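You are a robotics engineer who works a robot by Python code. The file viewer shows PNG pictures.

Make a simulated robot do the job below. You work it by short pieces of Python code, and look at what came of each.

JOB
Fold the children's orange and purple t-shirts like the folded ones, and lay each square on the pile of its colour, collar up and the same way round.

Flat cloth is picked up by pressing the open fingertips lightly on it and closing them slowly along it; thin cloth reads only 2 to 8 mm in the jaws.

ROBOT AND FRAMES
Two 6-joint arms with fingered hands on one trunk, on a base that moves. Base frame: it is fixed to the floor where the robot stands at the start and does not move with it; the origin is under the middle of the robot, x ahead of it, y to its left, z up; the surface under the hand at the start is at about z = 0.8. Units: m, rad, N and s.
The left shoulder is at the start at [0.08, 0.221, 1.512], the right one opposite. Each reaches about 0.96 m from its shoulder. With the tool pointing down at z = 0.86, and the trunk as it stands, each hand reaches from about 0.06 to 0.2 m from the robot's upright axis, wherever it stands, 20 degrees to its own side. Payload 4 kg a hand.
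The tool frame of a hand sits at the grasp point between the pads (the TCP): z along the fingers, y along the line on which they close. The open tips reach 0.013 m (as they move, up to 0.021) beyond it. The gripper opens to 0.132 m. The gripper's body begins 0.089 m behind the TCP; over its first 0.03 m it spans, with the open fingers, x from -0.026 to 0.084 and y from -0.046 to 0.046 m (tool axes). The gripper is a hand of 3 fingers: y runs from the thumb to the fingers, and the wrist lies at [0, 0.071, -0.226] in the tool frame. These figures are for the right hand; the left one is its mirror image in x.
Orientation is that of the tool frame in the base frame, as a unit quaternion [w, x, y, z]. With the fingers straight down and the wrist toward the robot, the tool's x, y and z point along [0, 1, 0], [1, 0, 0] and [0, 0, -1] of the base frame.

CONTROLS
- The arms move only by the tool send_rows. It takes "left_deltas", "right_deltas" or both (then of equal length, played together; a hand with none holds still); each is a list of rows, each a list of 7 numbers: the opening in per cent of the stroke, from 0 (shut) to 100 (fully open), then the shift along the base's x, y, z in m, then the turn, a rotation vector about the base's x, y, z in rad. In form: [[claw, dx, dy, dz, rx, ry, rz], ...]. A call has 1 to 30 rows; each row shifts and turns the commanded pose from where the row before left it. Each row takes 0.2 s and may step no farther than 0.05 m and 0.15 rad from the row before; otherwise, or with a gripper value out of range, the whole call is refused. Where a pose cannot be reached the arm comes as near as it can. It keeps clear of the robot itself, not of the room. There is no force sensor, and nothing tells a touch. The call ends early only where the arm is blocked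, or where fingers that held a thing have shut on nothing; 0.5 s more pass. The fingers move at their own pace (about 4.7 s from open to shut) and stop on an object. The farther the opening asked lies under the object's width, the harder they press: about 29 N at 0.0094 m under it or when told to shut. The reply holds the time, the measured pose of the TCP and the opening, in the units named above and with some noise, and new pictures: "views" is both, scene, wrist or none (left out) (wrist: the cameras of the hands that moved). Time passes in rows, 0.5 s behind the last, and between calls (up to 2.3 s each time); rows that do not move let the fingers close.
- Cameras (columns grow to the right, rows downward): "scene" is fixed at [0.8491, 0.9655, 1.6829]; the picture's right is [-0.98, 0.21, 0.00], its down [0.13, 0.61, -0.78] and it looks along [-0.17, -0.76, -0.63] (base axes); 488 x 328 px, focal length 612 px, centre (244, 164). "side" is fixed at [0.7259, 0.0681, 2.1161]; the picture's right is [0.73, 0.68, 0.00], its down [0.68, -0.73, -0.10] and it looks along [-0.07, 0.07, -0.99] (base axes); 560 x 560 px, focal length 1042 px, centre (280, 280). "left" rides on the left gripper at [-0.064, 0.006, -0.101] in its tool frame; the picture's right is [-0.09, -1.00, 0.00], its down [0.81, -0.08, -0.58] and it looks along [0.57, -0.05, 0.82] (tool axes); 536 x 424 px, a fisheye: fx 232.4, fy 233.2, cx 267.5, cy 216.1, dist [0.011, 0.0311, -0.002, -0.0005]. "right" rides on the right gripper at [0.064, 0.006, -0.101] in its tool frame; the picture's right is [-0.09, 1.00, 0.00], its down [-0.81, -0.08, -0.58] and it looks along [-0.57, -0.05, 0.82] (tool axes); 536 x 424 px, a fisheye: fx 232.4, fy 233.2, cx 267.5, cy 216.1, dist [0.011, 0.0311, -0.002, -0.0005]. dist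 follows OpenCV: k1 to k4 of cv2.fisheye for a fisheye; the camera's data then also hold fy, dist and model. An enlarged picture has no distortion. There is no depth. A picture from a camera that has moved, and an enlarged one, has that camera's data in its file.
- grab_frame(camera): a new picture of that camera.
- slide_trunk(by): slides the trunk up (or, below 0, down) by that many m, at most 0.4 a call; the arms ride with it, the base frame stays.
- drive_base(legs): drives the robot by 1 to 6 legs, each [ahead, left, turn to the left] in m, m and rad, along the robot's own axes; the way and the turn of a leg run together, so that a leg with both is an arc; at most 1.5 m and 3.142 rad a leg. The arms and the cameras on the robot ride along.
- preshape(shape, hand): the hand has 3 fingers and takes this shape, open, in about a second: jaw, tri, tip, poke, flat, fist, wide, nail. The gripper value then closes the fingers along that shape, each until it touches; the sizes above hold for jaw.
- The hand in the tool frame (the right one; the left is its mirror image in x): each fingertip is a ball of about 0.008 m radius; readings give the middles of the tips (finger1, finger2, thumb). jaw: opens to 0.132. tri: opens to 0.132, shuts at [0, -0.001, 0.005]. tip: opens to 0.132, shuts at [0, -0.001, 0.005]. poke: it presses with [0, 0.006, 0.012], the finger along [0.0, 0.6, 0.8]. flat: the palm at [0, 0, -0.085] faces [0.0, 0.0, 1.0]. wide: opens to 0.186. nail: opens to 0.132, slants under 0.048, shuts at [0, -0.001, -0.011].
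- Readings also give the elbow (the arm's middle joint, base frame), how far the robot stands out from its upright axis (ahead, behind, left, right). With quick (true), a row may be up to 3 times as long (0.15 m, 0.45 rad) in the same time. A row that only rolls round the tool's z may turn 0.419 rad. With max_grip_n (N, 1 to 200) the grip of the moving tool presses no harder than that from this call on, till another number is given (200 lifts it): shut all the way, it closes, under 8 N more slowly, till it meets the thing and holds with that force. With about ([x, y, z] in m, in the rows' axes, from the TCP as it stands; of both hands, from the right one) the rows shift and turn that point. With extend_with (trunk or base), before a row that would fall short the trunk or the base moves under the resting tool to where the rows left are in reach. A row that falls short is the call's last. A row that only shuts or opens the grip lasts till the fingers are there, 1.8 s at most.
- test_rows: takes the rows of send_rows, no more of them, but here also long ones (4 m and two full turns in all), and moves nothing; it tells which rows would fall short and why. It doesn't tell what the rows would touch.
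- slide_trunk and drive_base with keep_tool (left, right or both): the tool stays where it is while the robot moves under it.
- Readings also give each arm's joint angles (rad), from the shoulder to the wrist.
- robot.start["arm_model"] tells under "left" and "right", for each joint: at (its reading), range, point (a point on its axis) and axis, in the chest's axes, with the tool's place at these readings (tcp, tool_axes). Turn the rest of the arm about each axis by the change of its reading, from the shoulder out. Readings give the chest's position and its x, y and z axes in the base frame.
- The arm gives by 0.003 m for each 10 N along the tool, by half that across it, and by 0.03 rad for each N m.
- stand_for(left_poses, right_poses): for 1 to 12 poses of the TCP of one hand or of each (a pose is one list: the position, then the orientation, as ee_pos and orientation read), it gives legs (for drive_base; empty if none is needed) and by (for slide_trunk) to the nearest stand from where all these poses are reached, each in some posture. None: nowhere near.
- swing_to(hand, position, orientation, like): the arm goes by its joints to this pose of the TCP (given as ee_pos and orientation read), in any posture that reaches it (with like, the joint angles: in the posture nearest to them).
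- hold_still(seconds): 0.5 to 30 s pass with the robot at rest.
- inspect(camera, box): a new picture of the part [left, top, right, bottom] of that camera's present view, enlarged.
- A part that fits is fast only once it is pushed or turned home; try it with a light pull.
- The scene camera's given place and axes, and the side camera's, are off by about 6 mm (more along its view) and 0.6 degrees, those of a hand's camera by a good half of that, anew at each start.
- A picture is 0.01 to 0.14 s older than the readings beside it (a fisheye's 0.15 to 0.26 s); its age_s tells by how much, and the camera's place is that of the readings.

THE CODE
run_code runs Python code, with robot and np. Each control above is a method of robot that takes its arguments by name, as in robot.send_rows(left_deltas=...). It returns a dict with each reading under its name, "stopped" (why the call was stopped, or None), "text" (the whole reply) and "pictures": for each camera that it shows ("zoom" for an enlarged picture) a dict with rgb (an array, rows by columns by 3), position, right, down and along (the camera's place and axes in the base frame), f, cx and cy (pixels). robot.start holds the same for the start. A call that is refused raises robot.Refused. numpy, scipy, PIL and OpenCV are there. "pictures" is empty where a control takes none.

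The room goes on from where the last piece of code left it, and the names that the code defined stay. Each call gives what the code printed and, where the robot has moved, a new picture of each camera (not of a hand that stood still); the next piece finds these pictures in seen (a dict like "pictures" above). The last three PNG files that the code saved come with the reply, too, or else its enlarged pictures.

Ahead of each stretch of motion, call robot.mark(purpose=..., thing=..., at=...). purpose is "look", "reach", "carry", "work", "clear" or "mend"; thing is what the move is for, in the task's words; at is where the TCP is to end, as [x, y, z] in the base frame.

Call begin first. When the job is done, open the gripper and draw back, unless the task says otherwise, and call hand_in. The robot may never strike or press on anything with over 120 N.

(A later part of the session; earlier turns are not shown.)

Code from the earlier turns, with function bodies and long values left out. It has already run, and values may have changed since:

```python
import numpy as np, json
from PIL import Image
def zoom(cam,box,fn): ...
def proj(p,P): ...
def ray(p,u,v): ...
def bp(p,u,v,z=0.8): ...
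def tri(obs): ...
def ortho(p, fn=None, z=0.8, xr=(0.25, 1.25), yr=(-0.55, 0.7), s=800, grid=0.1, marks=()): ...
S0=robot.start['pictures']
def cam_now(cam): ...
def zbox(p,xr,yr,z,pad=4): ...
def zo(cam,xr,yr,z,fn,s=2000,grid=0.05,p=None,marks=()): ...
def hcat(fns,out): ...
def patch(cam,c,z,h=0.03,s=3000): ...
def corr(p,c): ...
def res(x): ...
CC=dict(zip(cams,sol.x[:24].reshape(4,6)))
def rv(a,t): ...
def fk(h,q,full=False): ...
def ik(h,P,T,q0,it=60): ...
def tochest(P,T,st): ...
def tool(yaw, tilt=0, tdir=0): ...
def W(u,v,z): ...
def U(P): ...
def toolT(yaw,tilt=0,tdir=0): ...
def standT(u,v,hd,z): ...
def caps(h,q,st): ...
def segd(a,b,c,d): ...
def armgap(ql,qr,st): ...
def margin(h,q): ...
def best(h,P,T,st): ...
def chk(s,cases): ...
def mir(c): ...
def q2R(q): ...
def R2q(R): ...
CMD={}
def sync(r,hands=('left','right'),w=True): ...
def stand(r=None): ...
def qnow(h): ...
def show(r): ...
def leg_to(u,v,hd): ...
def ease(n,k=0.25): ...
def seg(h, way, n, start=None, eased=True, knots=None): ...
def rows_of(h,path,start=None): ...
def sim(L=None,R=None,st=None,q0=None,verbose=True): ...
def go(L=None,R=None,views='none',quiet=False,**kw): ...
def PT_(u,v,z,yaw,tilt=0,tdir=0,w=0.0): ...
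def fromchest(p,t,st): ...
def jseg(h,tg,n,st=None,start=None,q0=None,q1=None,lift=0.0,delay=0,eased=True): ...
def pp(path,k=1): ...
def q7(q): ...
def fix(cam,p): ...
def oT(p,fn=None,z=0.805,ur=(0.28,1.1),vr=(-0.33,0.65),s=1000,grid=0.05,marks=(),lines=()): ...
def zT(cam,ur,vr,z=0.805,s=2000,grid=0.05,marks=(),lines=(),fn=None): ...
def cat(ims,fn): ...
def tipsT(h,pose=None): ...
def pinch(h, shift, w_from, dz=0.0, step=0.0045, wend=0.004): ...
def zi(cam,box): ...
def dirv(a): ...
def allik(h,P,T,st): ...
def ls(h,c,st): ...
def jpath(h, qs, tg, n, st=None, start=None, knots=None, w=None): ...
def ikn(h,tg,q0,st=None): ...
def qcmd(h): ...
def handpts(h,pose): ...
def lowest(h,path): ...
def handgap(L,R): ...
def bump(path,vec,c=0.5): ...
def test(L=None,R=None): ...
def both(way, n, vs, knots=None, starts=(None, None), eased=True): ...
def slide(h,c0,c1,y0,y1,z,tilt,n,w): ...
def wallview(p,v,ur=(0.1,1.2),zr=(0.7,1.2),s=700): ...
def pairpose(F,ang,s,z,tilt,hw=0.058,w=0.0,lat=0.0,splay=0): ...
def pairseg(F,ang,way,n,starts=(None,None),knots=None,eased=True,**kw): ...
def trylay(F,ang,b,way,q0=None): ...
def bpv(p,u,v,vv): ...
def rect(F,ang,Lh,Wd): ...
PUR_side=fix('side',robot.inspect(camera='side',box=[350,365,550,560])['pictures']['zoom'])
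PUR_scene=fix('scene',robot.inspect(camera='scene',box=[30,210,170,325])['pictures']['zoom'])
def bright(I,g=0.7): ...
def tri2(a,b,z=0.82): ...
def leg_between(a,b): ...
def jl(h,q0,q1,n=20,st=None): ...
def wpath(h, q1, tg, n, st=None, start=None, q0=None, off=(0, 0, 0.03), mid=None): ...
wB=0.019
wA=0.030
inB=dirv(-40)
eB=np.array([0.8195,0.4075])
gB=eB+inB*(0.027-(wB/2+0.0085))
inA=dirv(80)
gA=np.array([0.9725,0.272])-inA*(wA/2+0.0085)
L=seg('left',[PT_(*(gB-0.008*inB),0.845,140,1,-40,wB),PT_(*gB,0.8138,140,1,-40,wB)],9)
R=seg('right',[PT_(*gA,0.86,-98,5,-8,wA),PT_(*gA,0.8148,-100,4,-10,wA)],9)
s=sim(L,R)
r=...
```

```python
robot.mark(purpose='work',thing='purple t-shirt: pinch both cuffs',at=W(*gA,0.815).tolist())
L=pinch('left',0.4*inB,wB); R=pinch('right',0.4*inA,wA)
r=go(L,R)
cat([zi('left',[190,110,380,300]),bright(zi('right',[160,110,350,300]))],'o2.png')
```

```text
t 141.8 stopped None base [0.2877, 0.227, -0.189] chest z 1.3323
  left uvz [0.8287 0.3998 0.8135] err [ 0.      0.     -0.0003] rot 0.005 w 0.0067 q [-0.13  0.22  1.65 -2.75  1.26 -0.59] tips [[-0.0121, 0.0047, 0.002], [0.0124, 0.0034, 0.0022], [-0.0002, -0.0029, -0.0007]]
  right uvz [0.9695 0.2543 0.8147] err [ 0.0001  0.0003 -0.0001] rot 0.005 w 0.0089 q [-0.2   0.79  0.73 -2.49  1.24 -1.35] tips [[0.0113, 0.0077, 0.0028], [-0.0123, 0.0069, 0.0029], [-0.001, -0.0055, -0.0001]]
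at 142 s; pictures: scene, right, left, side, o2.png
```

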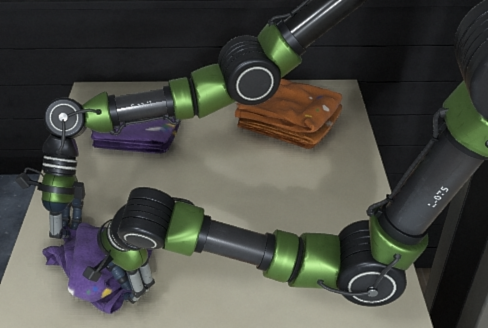

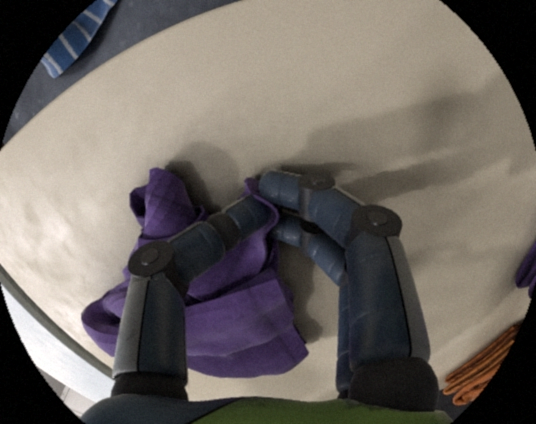

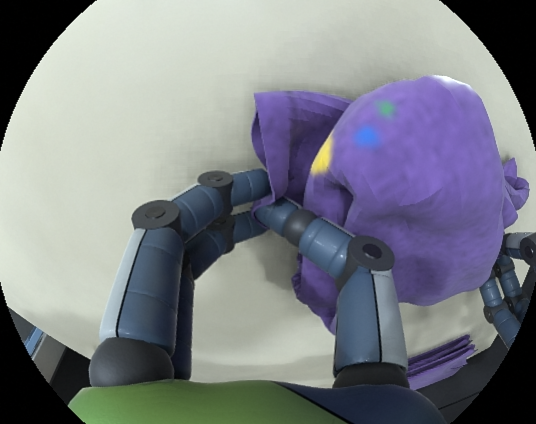

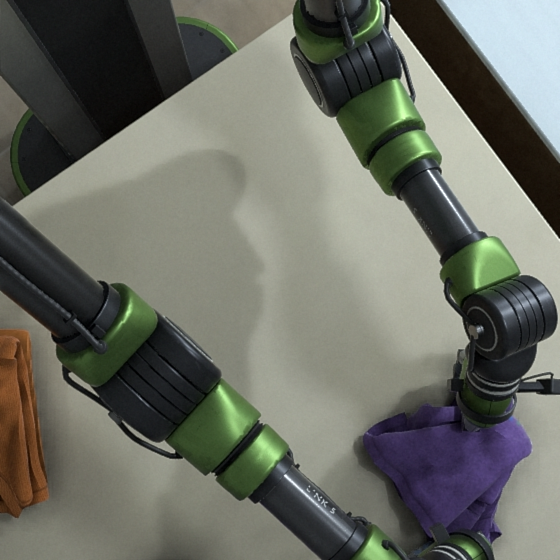

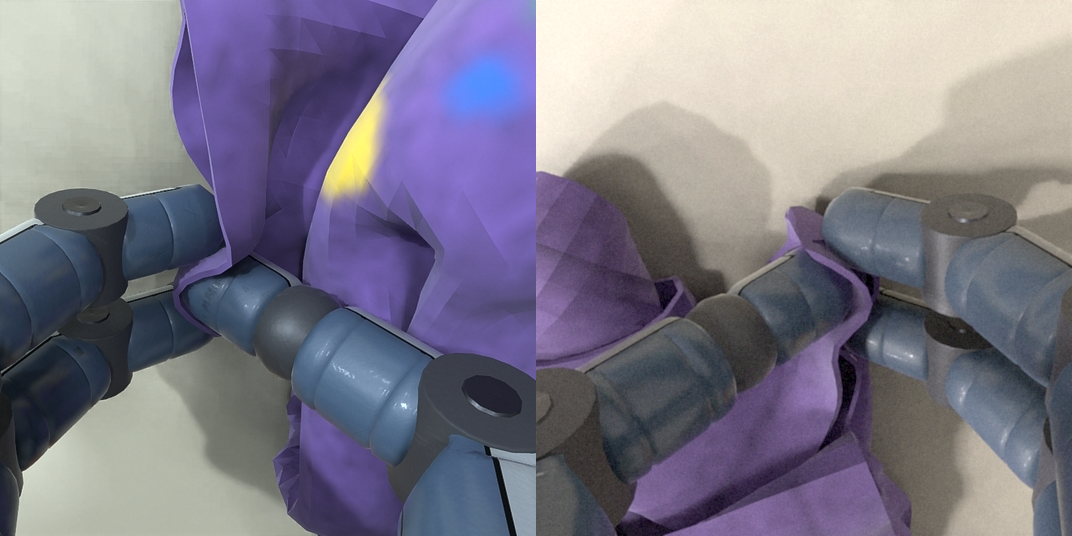

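```python
L=seg('left',[PT_(0.80,0.415,0.86,132,8,-45),PT_(0.75,0.46,0.96,112,18,-50),PT_(0.74,0.49,1.05,95,25,-50)],16)
R=seg('right',[PT_(0.945,0.225,0.88,-100,10,30),PT_(0.84,0.15,0.98,-98,18,45),PT_(0.76,0.125,1.05,-95,25,50)],16)
s=sim(L,R); print(max(np.linalg.norm(a[0]-b[0]) for a,b in zip(L,R)))
if s['ok'] and test(L,R):
    robot.mark(purpose='work',thing='purple t-shirt: lift and spread it by the cuffs',at=R[-1][0].tolist())
    r=go(L,R)
```

```text
rows 16 step 0.028 turn 0.069 err {'left': np.float64(0.0001), 'right': np.float64(0.0002)} margin {'left': np.float64(0.01), 'right': np.float64(0.1)} jump {'left': np.float64(0.07), 'right': np.float64(0.14)} gap 0.108@0 low 0.896 q {'left': [0.34, 0.28, 2.19, -1.83, 2.0, -1.02], 'right': [0.2, 0.28, 2.19, -1.94, 1.91, -0.99]}
0.36554753452868477
every row is in reach
t 145.7 stopped None base [0.2877, 0.227, -0.189] chest z 1.3323
  left uvz [0.7398 0.4895 1.0495] err [-0.0002 -0.0005 -0.0005] rot 0.002 w 0.0057 q [ 0.34  0.28  2.2  -1.83  2.   -1.02] tips [[-0.0122, 0.0058, 0.003], [0.0124, 0.0034, 0.0022], [0.0001, -0.0017, -0.0009]]
  right uvz [0.7596 0.1254 1.0498] err [-0.0004  0.0004 -0.0002] rot 0.004 w 0.0086 q [ 0.2   0.29  2.2  -1.94  1.91 -0.98] tips [[0.0113, 0.0077, 0.0028], [-0.0123, 0.0069, 0.0029], [-0.001, -0.0055, -0.0001]]
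at 146 s; pictures: scene, right, left, side
```

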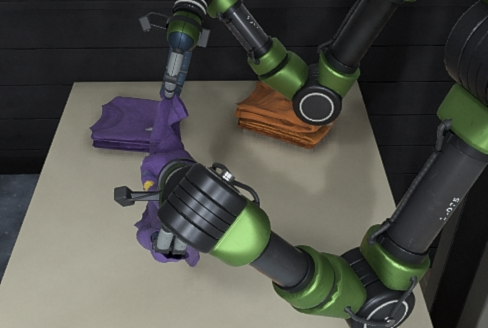

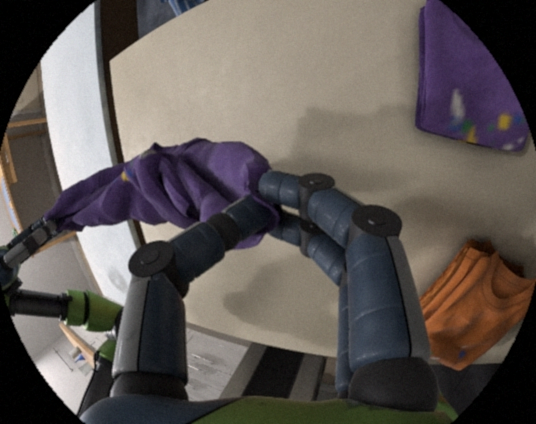

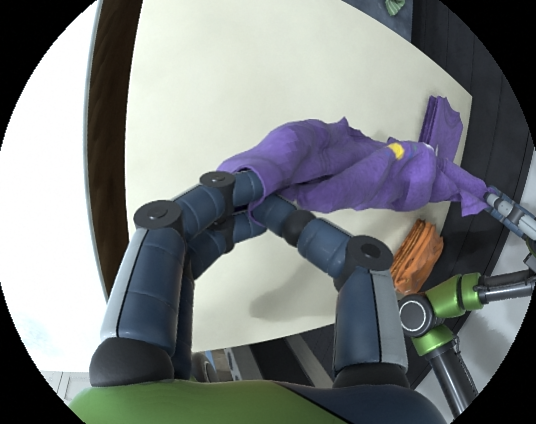

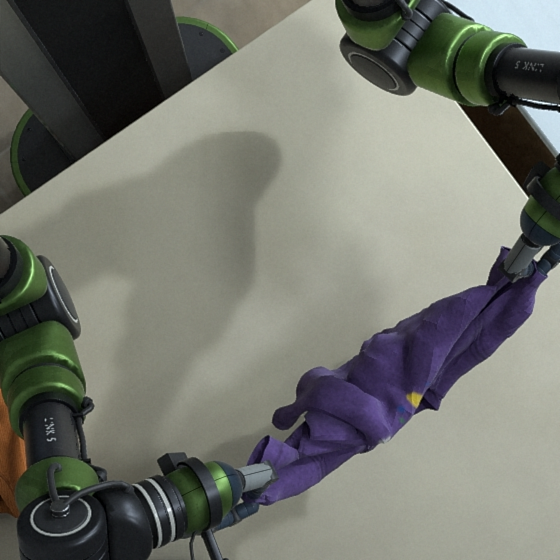

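```python
bright(zi('side',[240,240,560,520]).resize((1000,1000),Image.BICUBIC),0.8).save('o1.png')
cat([zi('left',[210,90,500,250]).resize((800,800),Image.BICUBIC),bright(zi('right',[30,110,300,270]).resize((800,800),Image.BICUBIC))],'o2.png')
bright(zi('scene',[110,80,230,280]).resize((976,656),Image.BICUBIC)).save('o3.png')
```

```text
at 150 s; pictures: o1.png, o2.png, o3.png
```

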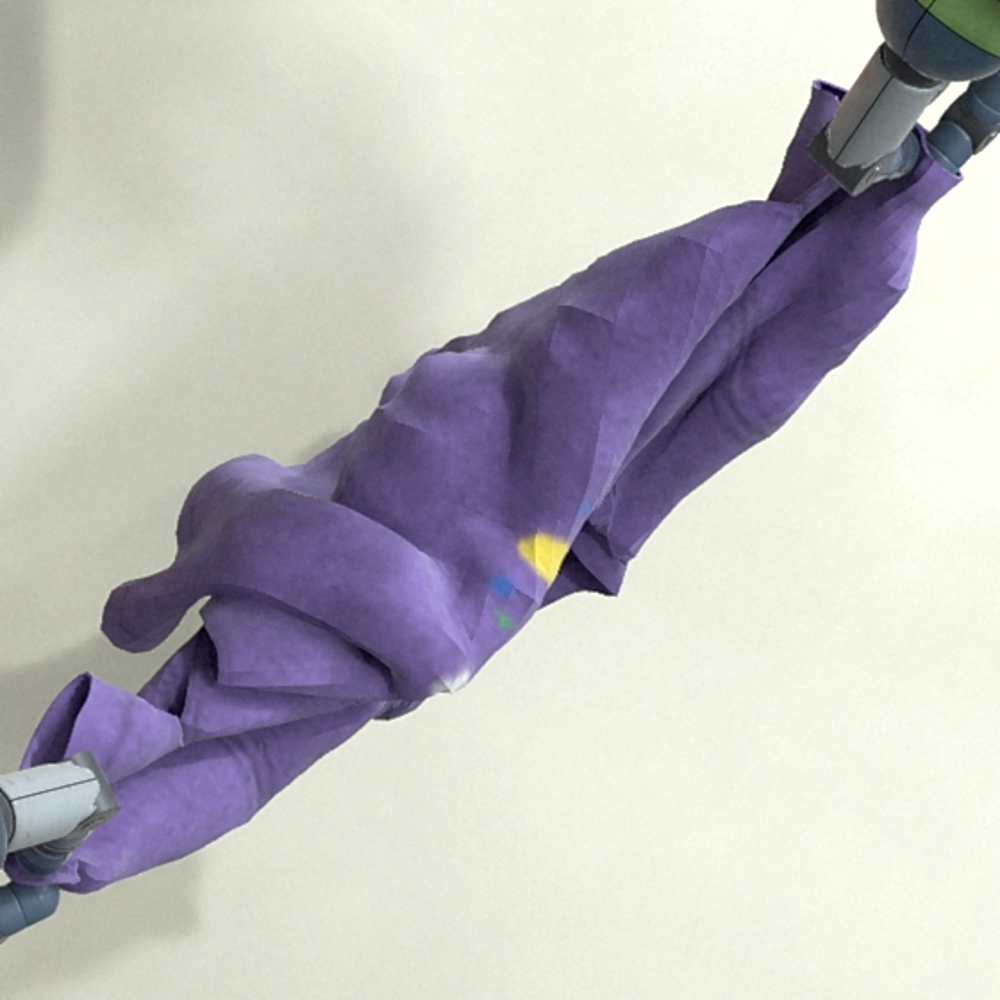

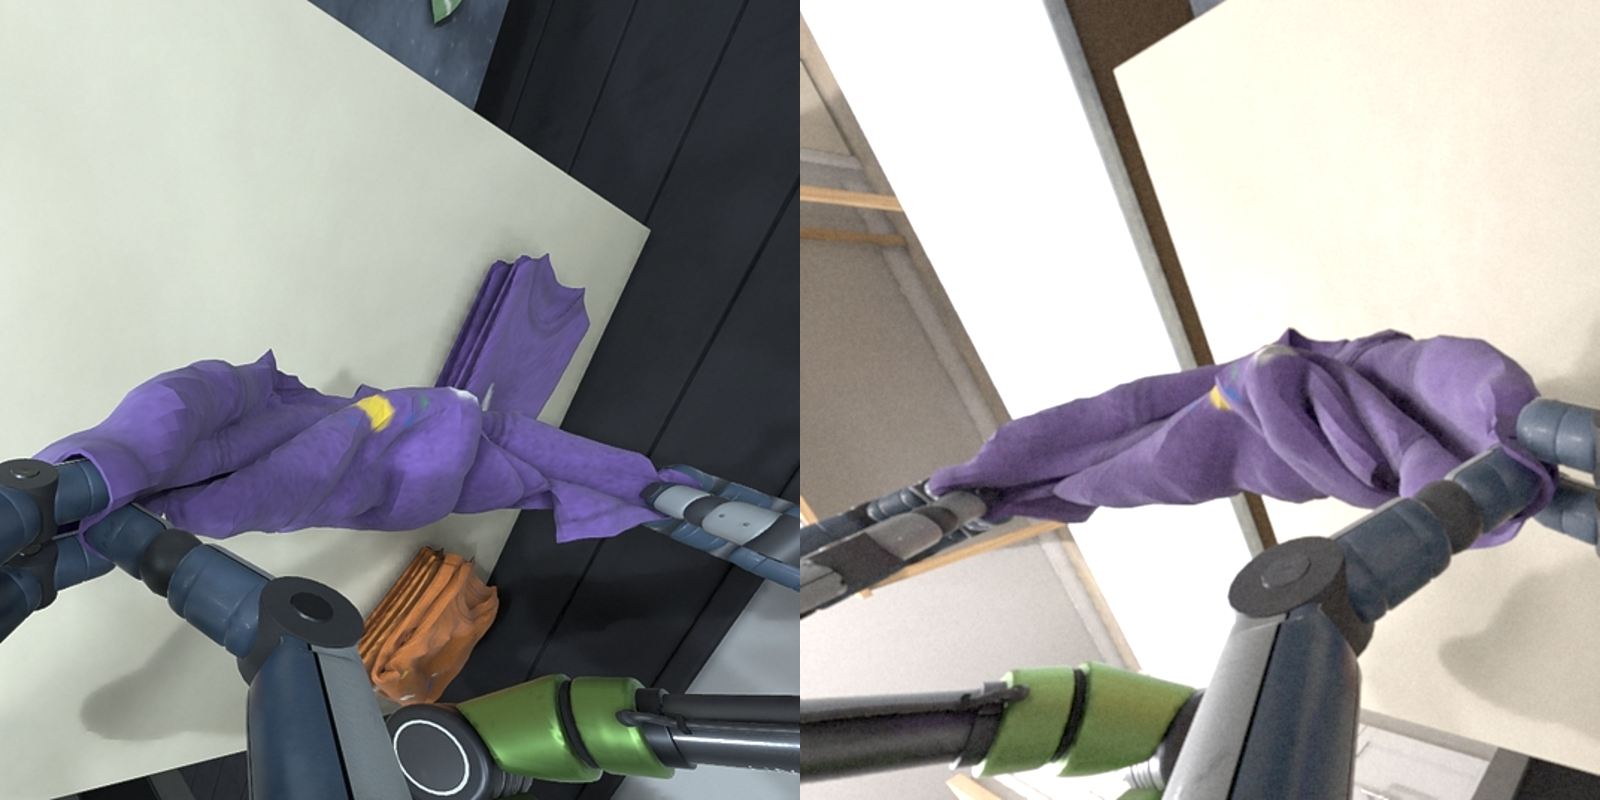

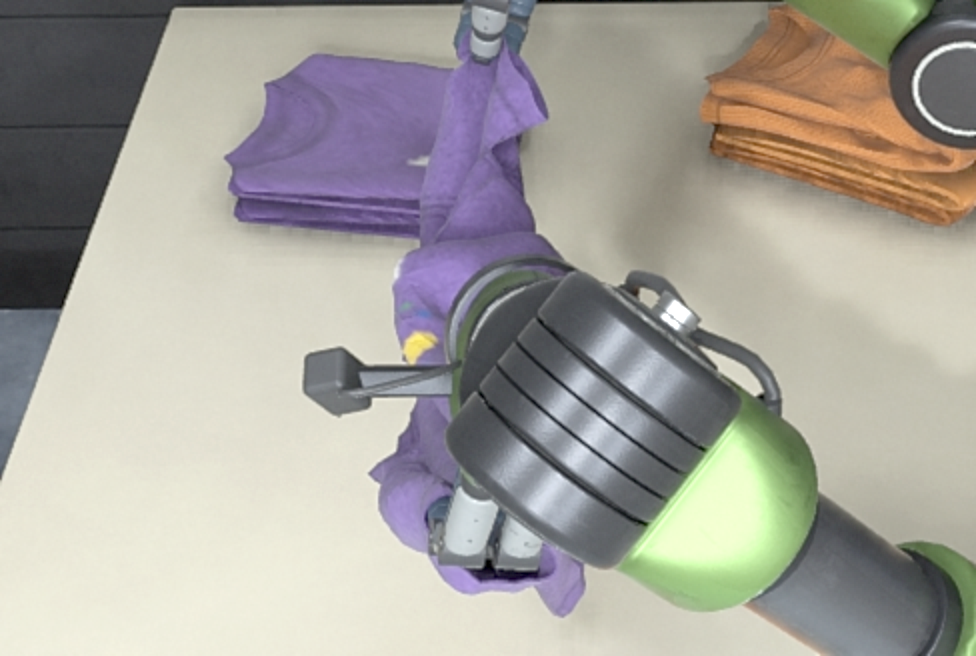

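```python
robot.mark(purpose='work',thing='purple t-shirt: lift and spread it by the cuffs',at=W(0.80,0.095,1.22).tolist())
r=robot.slide_trunk(by=0.2); sync(r)
L=seg('left',[PT_(0.80,0.52,1.22,92,32,-50)],6); R=seg('right',[PT_(0.80,0.095,1.22,-92,32,50)],6)
s=sim(L,R)
if s['ok'] and test(L,R):
    r=go(L,R)
    bright(zi('side',[200,200,560,560]).resize((900,900),Image.BICUBIC),0.8).save('o1.png')
```

```text
rows 6 step 0.015 turn 0.027 err {'left': np.float64(0.0002), 'right': np.float64(0.0001)} margin {'left': np.float64(0.02), 'right': np.float64(0.1)} jump {'left': np.float64(0.06), 'right': np.float64(0.05)} gap 0.318@0 low 1.128 q {'left': [0.4, 0.33, 1.93, -1.79, 1.93, -1.3], 'right': [0.29, 0.28, 2.01, -1.85, 1.85, -1.25]}
every row is in reach
t 154.8 stopped None base [0.2877, 0.227, -0.189] chest z 1.5316
  left uvz [0.7997 0.5193 1.2202] err [-0.0003 -0.0007  0.0002] rot 0.001 w 0.0032 q [ 0.4   0.34  1.94 -1.78  1.93 -1.3 ] tips [[-0.0117, 0.0043, 0.002], [0.0122, 0.0038, 0.0028], [-0.0001, -0.0007, -0.0018]]
  right uvz [0.7994 0.0951 1.2201] err [-0.0006  0.0001  0.0001] rot 0.009 w 0.0081 q [ 0.3   0.28  2.03 -1.85  1.84 -1.25] tips [[0.0118, 0.0056, 0.0025], [-0.0123, 0.0069, 0.0029], [-0.001, -0.0055, -0.0001]]
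at 155 s; pictures: scene, right, left, side, o1.png
```

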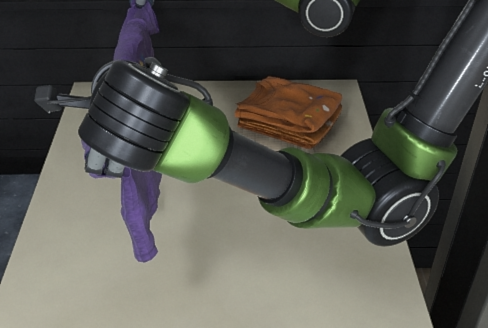

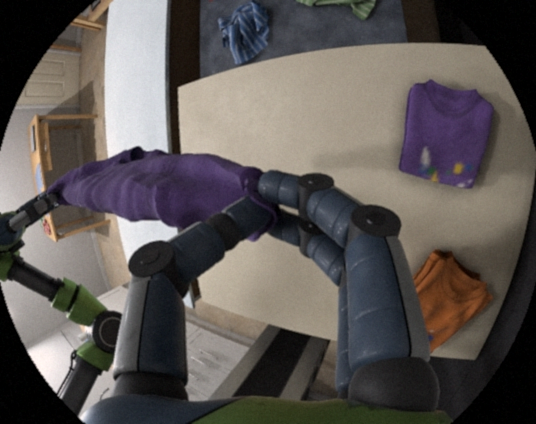

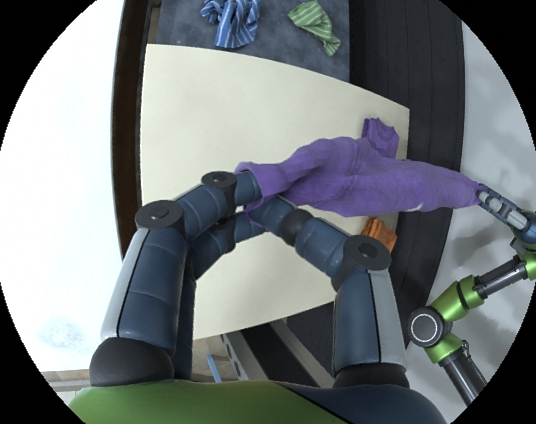

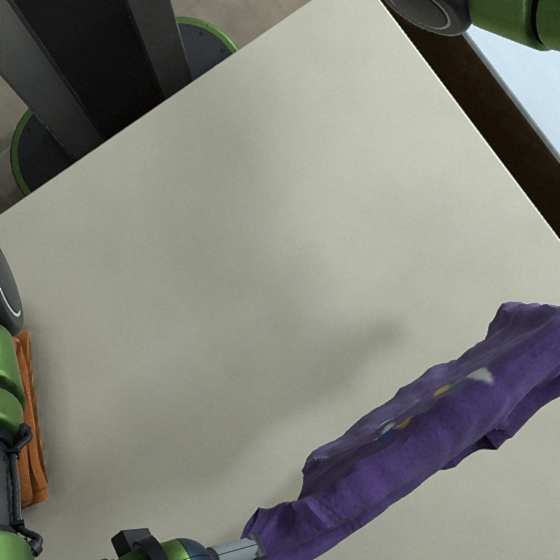

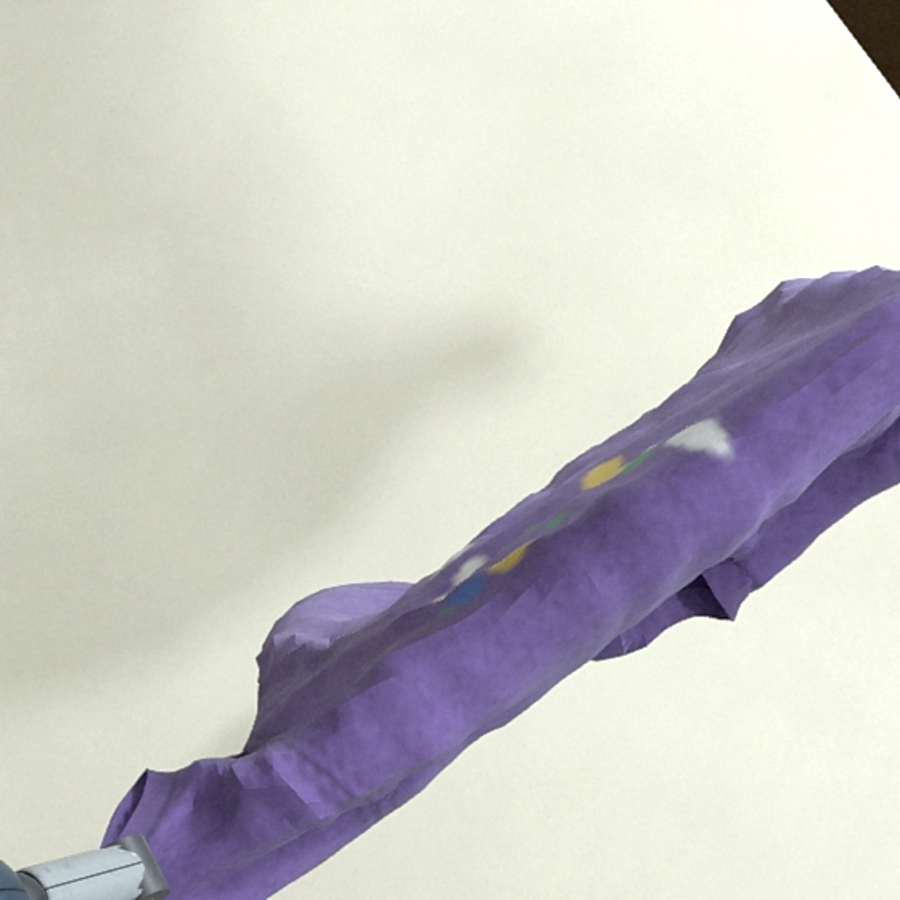

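```python
sc=fix('scene',seen['scene']); print(bpv(sc,145,262,0.45),bpv(sc,145,262,0.42))
robot.mark(purpose='carry',thing='purple t-shirt: lay it out back up',at=W(0.80,0.095,1.22).tolist())
r=robot.drive_base(legs=[leg_to(0.05,0.307,0)],keep_tool='both'); sync(r); show(r); print(U([*r['robot x, y, heading'][:2],0]))
cat([zi('left',[210,100,500,260]).resize((800,800),Image.BICUBIC),bright(zi('right',[30,110,300,270]).resize((800,800),Image.BICUBIC))],'o2.png')
```

```text
[0.7845 0.45   0.9434] [0.791  0.42   0.9098]
t 159.6 stopped None base [0.1054, 0.2938, -0.199] chest z 1.5316
  left uvz [0.8011 0.5192 1.2202] err [0. 0. 0.] rot 0.000 w 0.0032 q [ 0.24  0.75  1.23 -1.93  1.72 -1.55] tips [[-0.0117, 0.0043, 0.002], [0.0122, 0.0038, 0.0028], [-0.0001, -0.0007, -0.0018]]
  right uvz [0.8005 0.0953 1.2198] err [0. 0. 0.] rot 0.000 w 0.0078 q [ 0.24  0.74  1.25 -1.94  1.71 -1.54] tips [[0.0117, 0.0072, 0.0029], [-0.0123, 0.0069, 0.0029], [-0.001, -0.0055, -0.0001]]
[0.0458 0.3088 0.    ]
at 160 s; pictures: scene, side, o2.png
```

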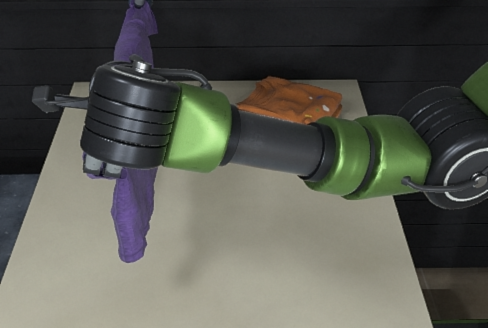

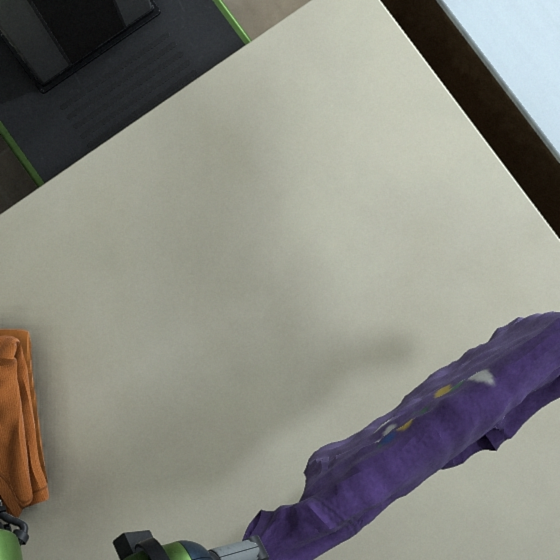

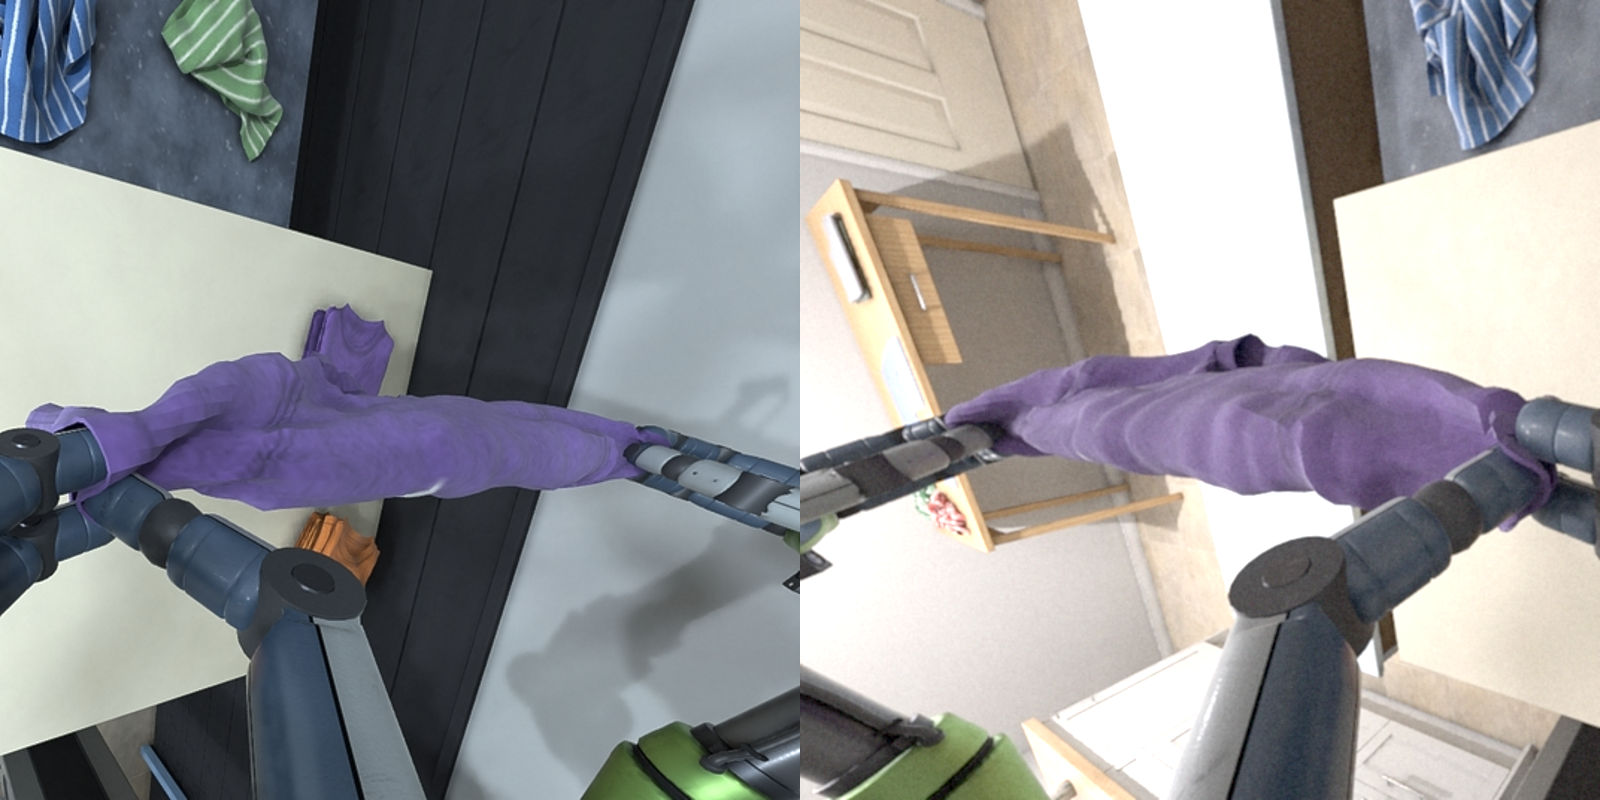

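```python
way=[(0.85,1.15,92,30,50,0.005),(0.82,1.085,90,30,52,0.01),(0.66,0.985,87,26,58,0.014),(0.53,0.885,83,20,70,0.015),(0.445,0.832,80,14,85,0.015)]
L=seg('left',[PT_(u,0.519+dv,z,y,t,-td) for u,z,y,t,td,dv in way],24)
R=seg('right',[PT_(u,0.097+dv,z,-y,t,td) for u,z,y,t,td,dv in way],24)
s=sim(L,R)
if s['ok'] and test(L,R):
    robot.mark(purpose='carry',thing='purple t-shirt: lay it out back up',at=R[-1][0].tolist())
    r=go(L,R)
    cat([bright(zT('side',(0.28,0.85),(0.02,0.62),s=1400),0.85),bright(zT('scene',(0.28,0.85),(0.02,0.62),s=1400),0.85)],'o1.png')
```

```text
rows 24 step 0.034 turn 0.035 err {'left': np.float64(0.0001), 'right': np.float64(0.0001)} margin {'left': np.float64(0.21), 'right': np.float64(0.27)} jump {'left': np.float64(0.14), 'right': np.float64(0.13)} gap 0.332@4 low 0.905 q {'left': [0.37, -0.03, 1.34, -2.33, 1.79, -2.15], 'right': [0.29, -0.05, 1.37, -2.3, 1.74, -2.1]}
every row is in reach
t 165.2 stopped None base [0.1055, 0.2938, -0.199] chest z 1.5316
  left uvz [0.4444 0.5341 0.8328] err [-0.0006  0.0001  0.0008] rot 0.006 w 0.0032 q [ 0.38 -0.04  1.37 -2.33  1.8  -2.15] tips [[-0.0117, 0.0043, 0.002], [0.0122, 0.0038, 0.0028], [-0.0001, -0.0007, -0.0018]]
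  right uvz [0.4439 0.1129 0.8325] err [-0.0011  0.0009  0.0005] rot 0.008 w 0.0078 q [ 0.29 -0.08  1.4  -2.29  1.74 -2.1 ] tips [[0.0117, 0.0072, 0.0029], [-0.0123, 0.0069, 0.0029], [0.0001, -0.0034, -0.0014]]
at 165 s; pictures: scene, right, left, side, o1.png
```

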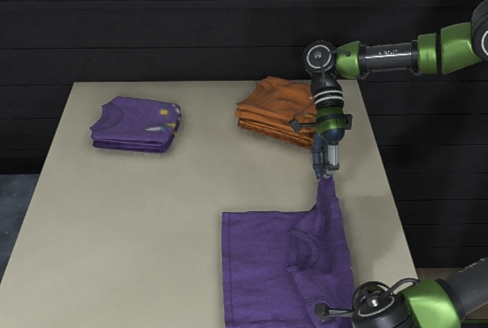

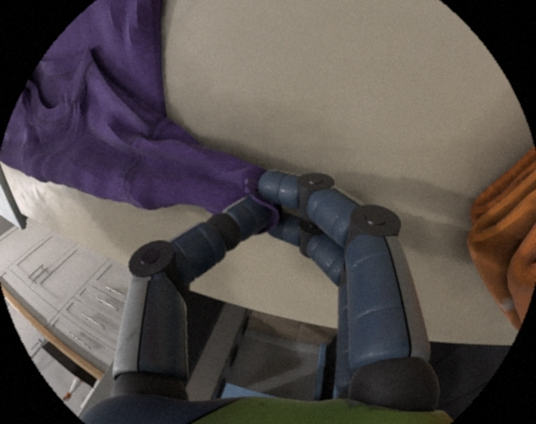

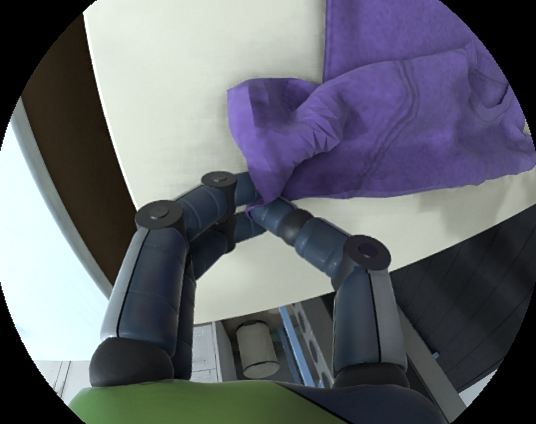

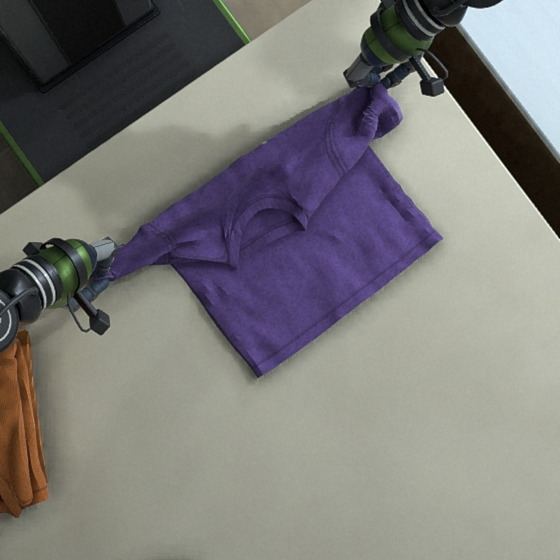

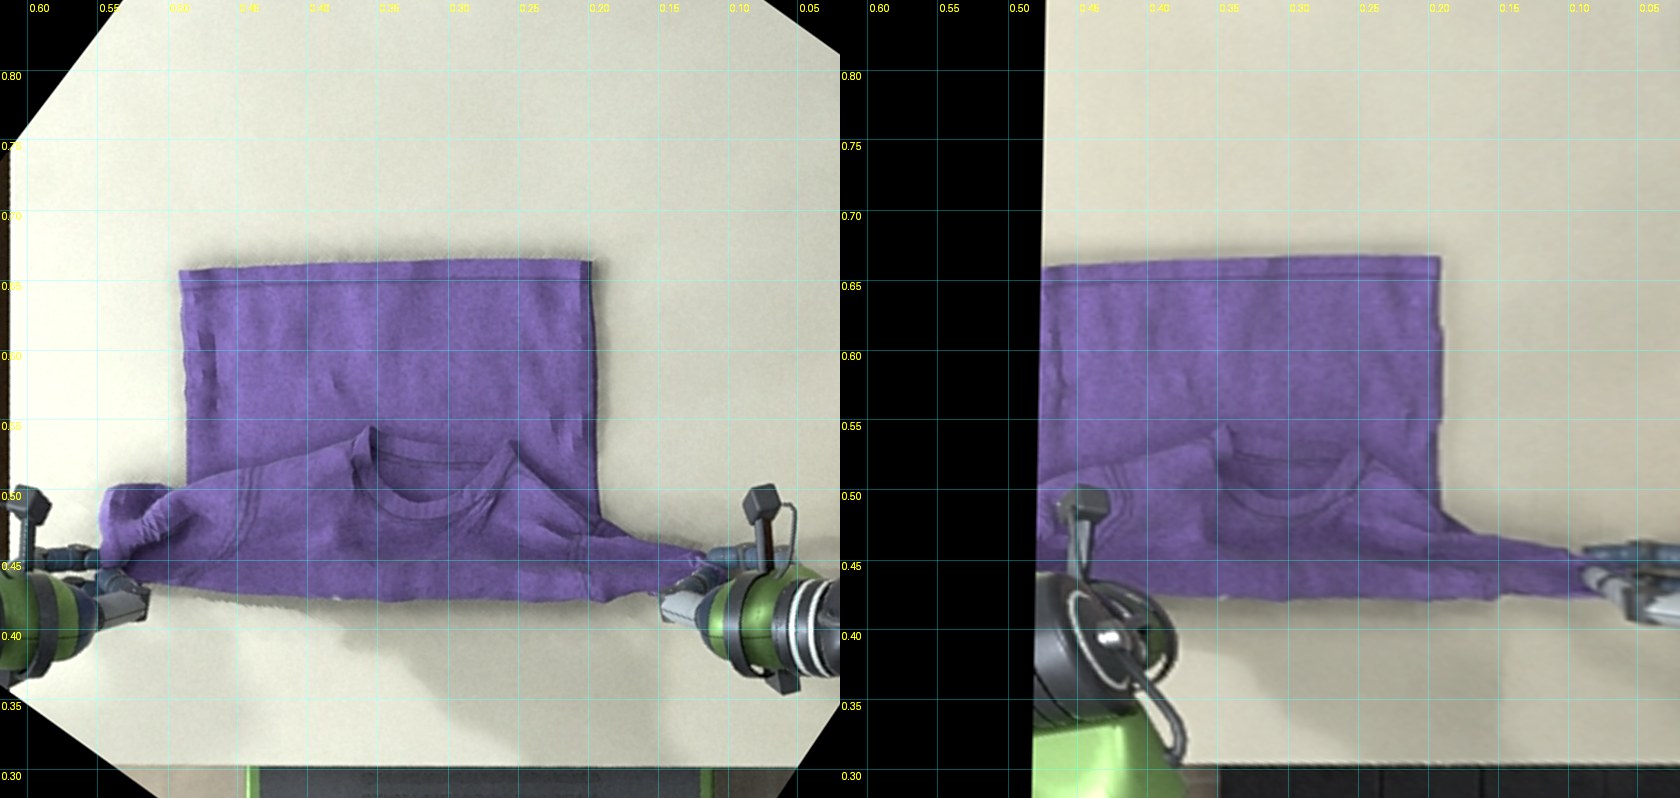

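```python
wo=0.026
L=[(*CMD['left'][:2],wo)]+seg('left',[PT_(0.445,0.543,0.836,80,10,-85,wo)],4,eased=False); R=[(*CMD['right'][:2],wo)]+seg('right',[PT_(0.445,0.103,0.836,-80,10,85,wo)],4,eased=False)
L+=seg('left',[PT_(0.452,0.545,0.872,72,6,-80,wo),PT_(0.50,0.45,0.87,40,3,0,wo)],11,start=L[-1],knots=[0,0.3,1])
R+=seg('right',[PT_(0.452,0.10,0.872,-74,6,80,wo),PT_(0.50,0.235,0.87,-48,3,0,wo)],11,start=R[-1],knots=[0,0.3,1])
s=sim(L,R); print(handgap(L,R))
for c in[(0.50,0.44,0.82,30,0,0),(0.50,0.44,0.82,40,0,0),(0.33,0.46,0.83,40,15,0),(0.42,0.45,0.91,40,10,0)]: ls('left',c,stand())
for c in[(0.50,0.24,0.82,-45,0,0),(0.33,0.26,0.83,-45,15,0),(0.42,0.25,0.91,-45,10,0)]: ls('right',c,stand())
```

```text
rows 16 step 0.031 turn 0.092 err {'left': np.float64(0.0002), 'right': np.float64(0.0002)} margin {'left': np.float64(0.06), 'right': np.float64(0.15)} jump {'left': np.float64(0.07), 'right': np.float64(0.09)} gap 0.086@15 low 0.905 q {'left': [-0.08, 0.11, 1.38, -2.64, 1.93, -2.3], 'right': [-0.23, 0.12, 1.37, -2.54, 1.78, -2.05]}
(np.float64(0.083), 15)
left (0.5, 0.44, 0.82, 30, 0, 0) [[-0.12, 0.22, 1.08, 0.42, -1.86, 0.65], [-0.12, 0.22, 1.08, -2.72, 1.86, -2.49]]
left (0.5, 0.44, 0.82, 40, 0, 0) [[-0.1, 0.19, 1.11, 0.49, -1.81, 0.79], [-0.1, 0.19, 1.11, -2.65, 1.81, -2.35]]
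left (0.33, 0.46, 0.83, 40, 15, 0) [[-0.12, -0.44, 1.78, 0.46, -1.59, 0.71], [-0.12, -0.44, 1.78, -2.68, 1.59, -2.43]]
left (0.42, 0.45, 0.91, 40, 10, 0) [[-0.11, -0.2, 1.83, 0.5, -1.94, 0.88], [-0.11, -0.2, 1.83, -2.64, 1.94, -2.26]]
right (0.5, 0.24, 0.82, -45, 0, 0) [[-0.24, 0.21, 1.08, 0.59, -1.69, 0.98], [-0.24, 0.21, 1.08, -2.56, 1.69, -2.17]]
right (0.33, 0.26, 0.83, -45, 15, 0) [[-0.57, -0.37, 1.73, 0.55, -1.35, 1.17], [-0.57, -0.37, 1.73, -2.59, 1.35, -1.97]]
right (0.42, 0.25, 0.91, -45, 10, 0) [[-0.36, -0.16, 1.79, 0.58, -1.76, 1.18], [-0.36, -0.16, 1.79, -2.56, 1.76, -1.97]]
at 165 s; pictures: none, as the robot has not moved
```

```python
if s['ok'] and test(L,R):
    robot.mark(purpose='reach',thing='purple t-shirt, both shoulders',at=W(0.50,0.235,0.82).tolist())
    r=go(L,R)
    cat([zT('left',(0.40,0.60),(0.30,0.58),0.812,2800),bright(zT('right',(0.40,0.60),(0.08,0.36),0.812,2800))],'o1.png')
    cat([bright(zT('side',(0.38,0.7),(0.05,0.60),0.81,s=1500),0.85),bright(zT('scene',(0.38,0.7),(0.05,0.5),0.81,s=1500),0.85)],'o2.png')
```

```text
every row is in reach
t 169.8 stopped None base [0.1055, 0.2938, -0.199] chest z 1.5316
  left uvz [0.4992 0.4496 0.8704] err [-0.0008 -0.0004  0.0004] rot 0.004 w 0.0265 q [-0.08  0.09  1.41 -2.64  1.94 -2.3 ] tips [[-0.0119, 0.0204, 0.0049], [0.0122, 0.0205, 0.0049], [-0.0003, -0.0222, 0.0046]]
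  right uvz [0.4991 0.2357 0.8708] err [-0.0009  0.0007  0.0008] rot 0.004 w 0.0243 q [-0.24  0.1   1.4  -2.54  1.78 -2.04] tips [[0.0117, 0.0205, 0.0061], [-0.0124, 0.021, 0.0064], [0.0004, -0.0224, 0.0044]]
at 170 s; pictures: scene, right, left, side, o1.png, o2.png
```

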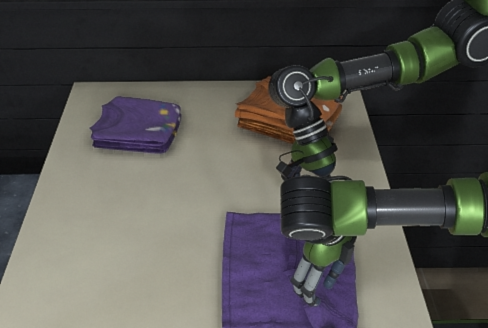

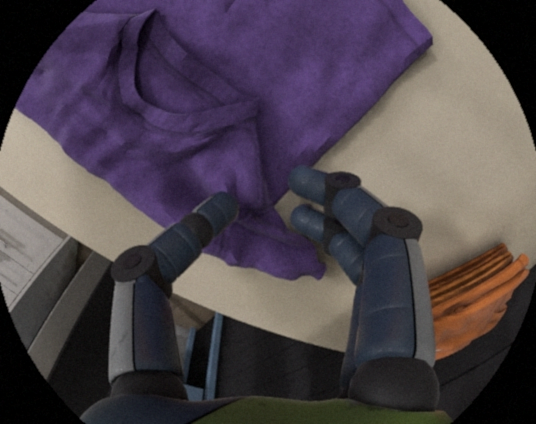

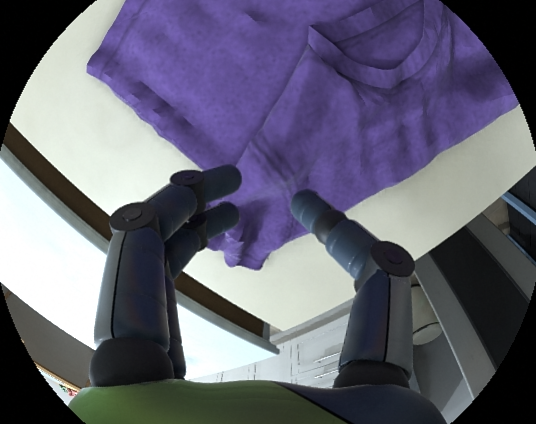

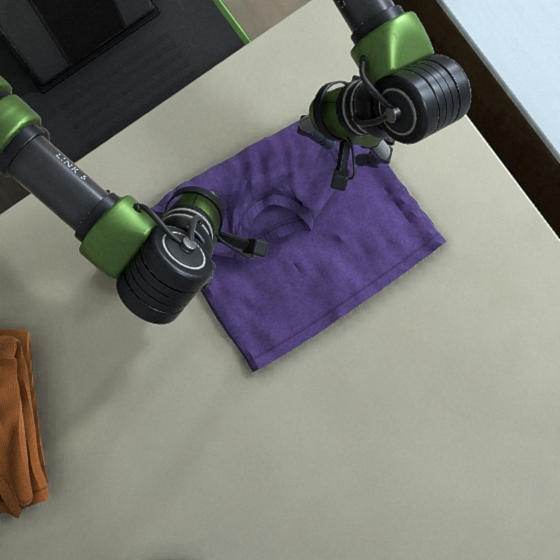

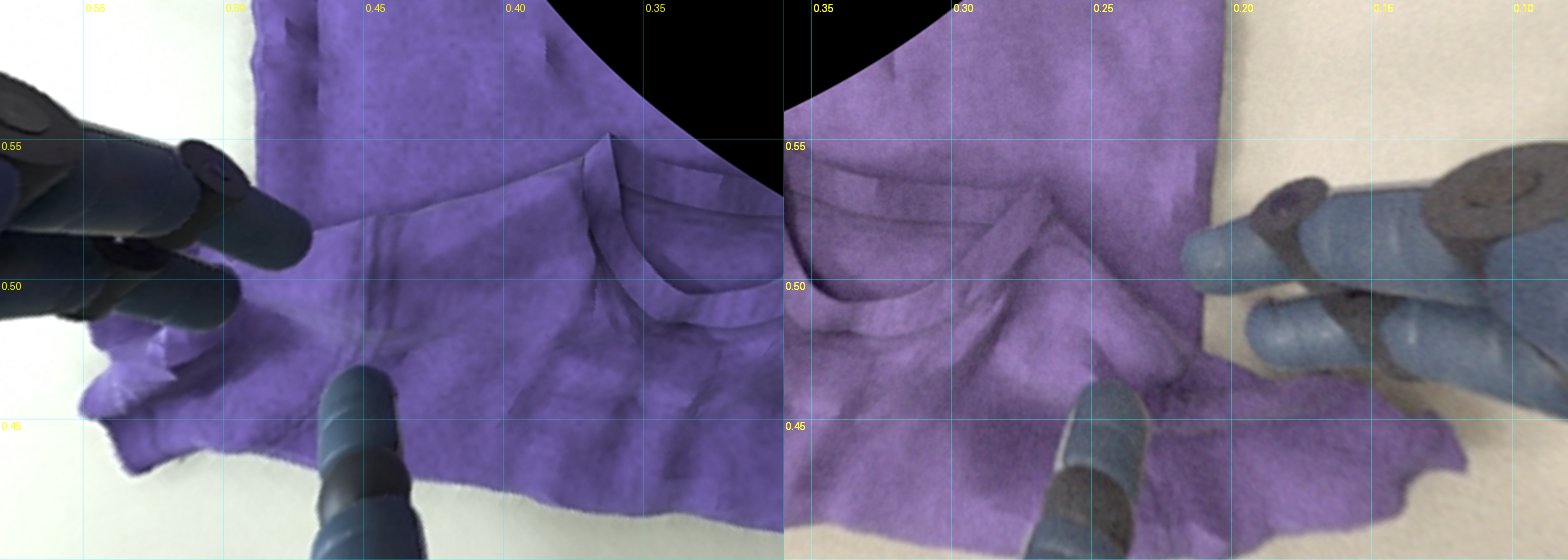

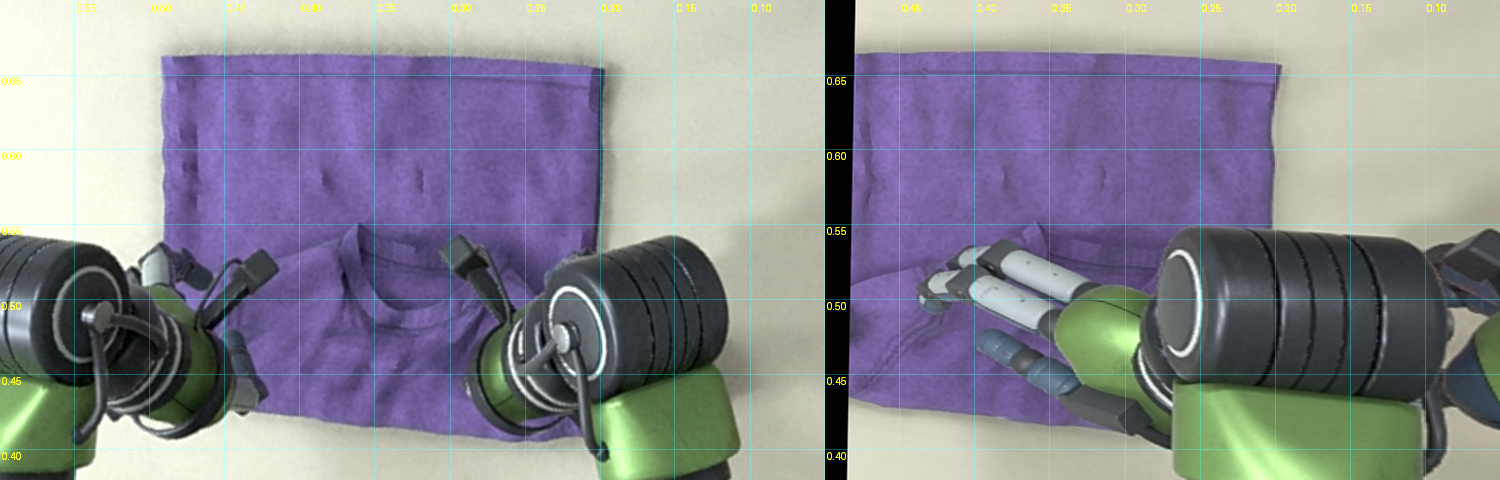

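```python
gL=np.array([0.5215,0.448])-0.0105*dirv(32); gR=np.array([0.503,0.2385])-0.010*dirv(-45)
L=seg('left',[PT_(*gL,0.8200,32,2,32,wo)],6); R=seg('right',[PT_(*gR,0.8205,-45,2,-45,wo)],6)
s=sim(L,R)
if s['ok'] and test(L,R):
    r=go(L,R)
    cat([zi('left',[190,110,350,270]),bright(zi('right',[190,110,350,270]))],'o2.png')
```

```text
rows 6 step 0.010 turn 0.029 err {'left': np.float64(0.0001), 'right': np.float64(0.0001)} margin {'left': np.float64(0.09), 'right': np.float64(0.24)} jump {'left': np.float64(0.07), 'right': np.float64(0.05)} gap 0.054@5 low 0.897 q {'left': [-0.12, 0.23, 1.07, -2.73, 1.82, -2.47], 'right': [-0.27, 0.19, 1.13, -2.57, 1.67, -2.13]}
every row is in reach
t 171.5 stopped None base [0.1055, 0.2938, -0.199] chest z 1.5316
  left uvz [0.5117 0.4421 0.8211] err [-0.0009 -0.0003  0.0011] rot 0.004 w 0.0265 q [-0.12  0.21  1.11 -2.73  1.84 -2.46] tips [[-0.0119, 0.0204, 0.0049], [0.0122, 0.0205, 0.0049], [-0.0003, -0.0222, 0.0046]]
  right uvz [0.4954 0.2456 0.8213] err [-0.0006  0.0001  0.0008] rot 0.004 w 0.0243 q [-0.27  0.17  1.17 -2.57  1.67 -2.13] tips [[0.0117, 0.0205, 0.0061], [-0.0124, 0.021, 0.0064], [0.0004, -0.0224, 0.0044]]
at 172 s; pictures: scene, right, left, side, o2.png
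```

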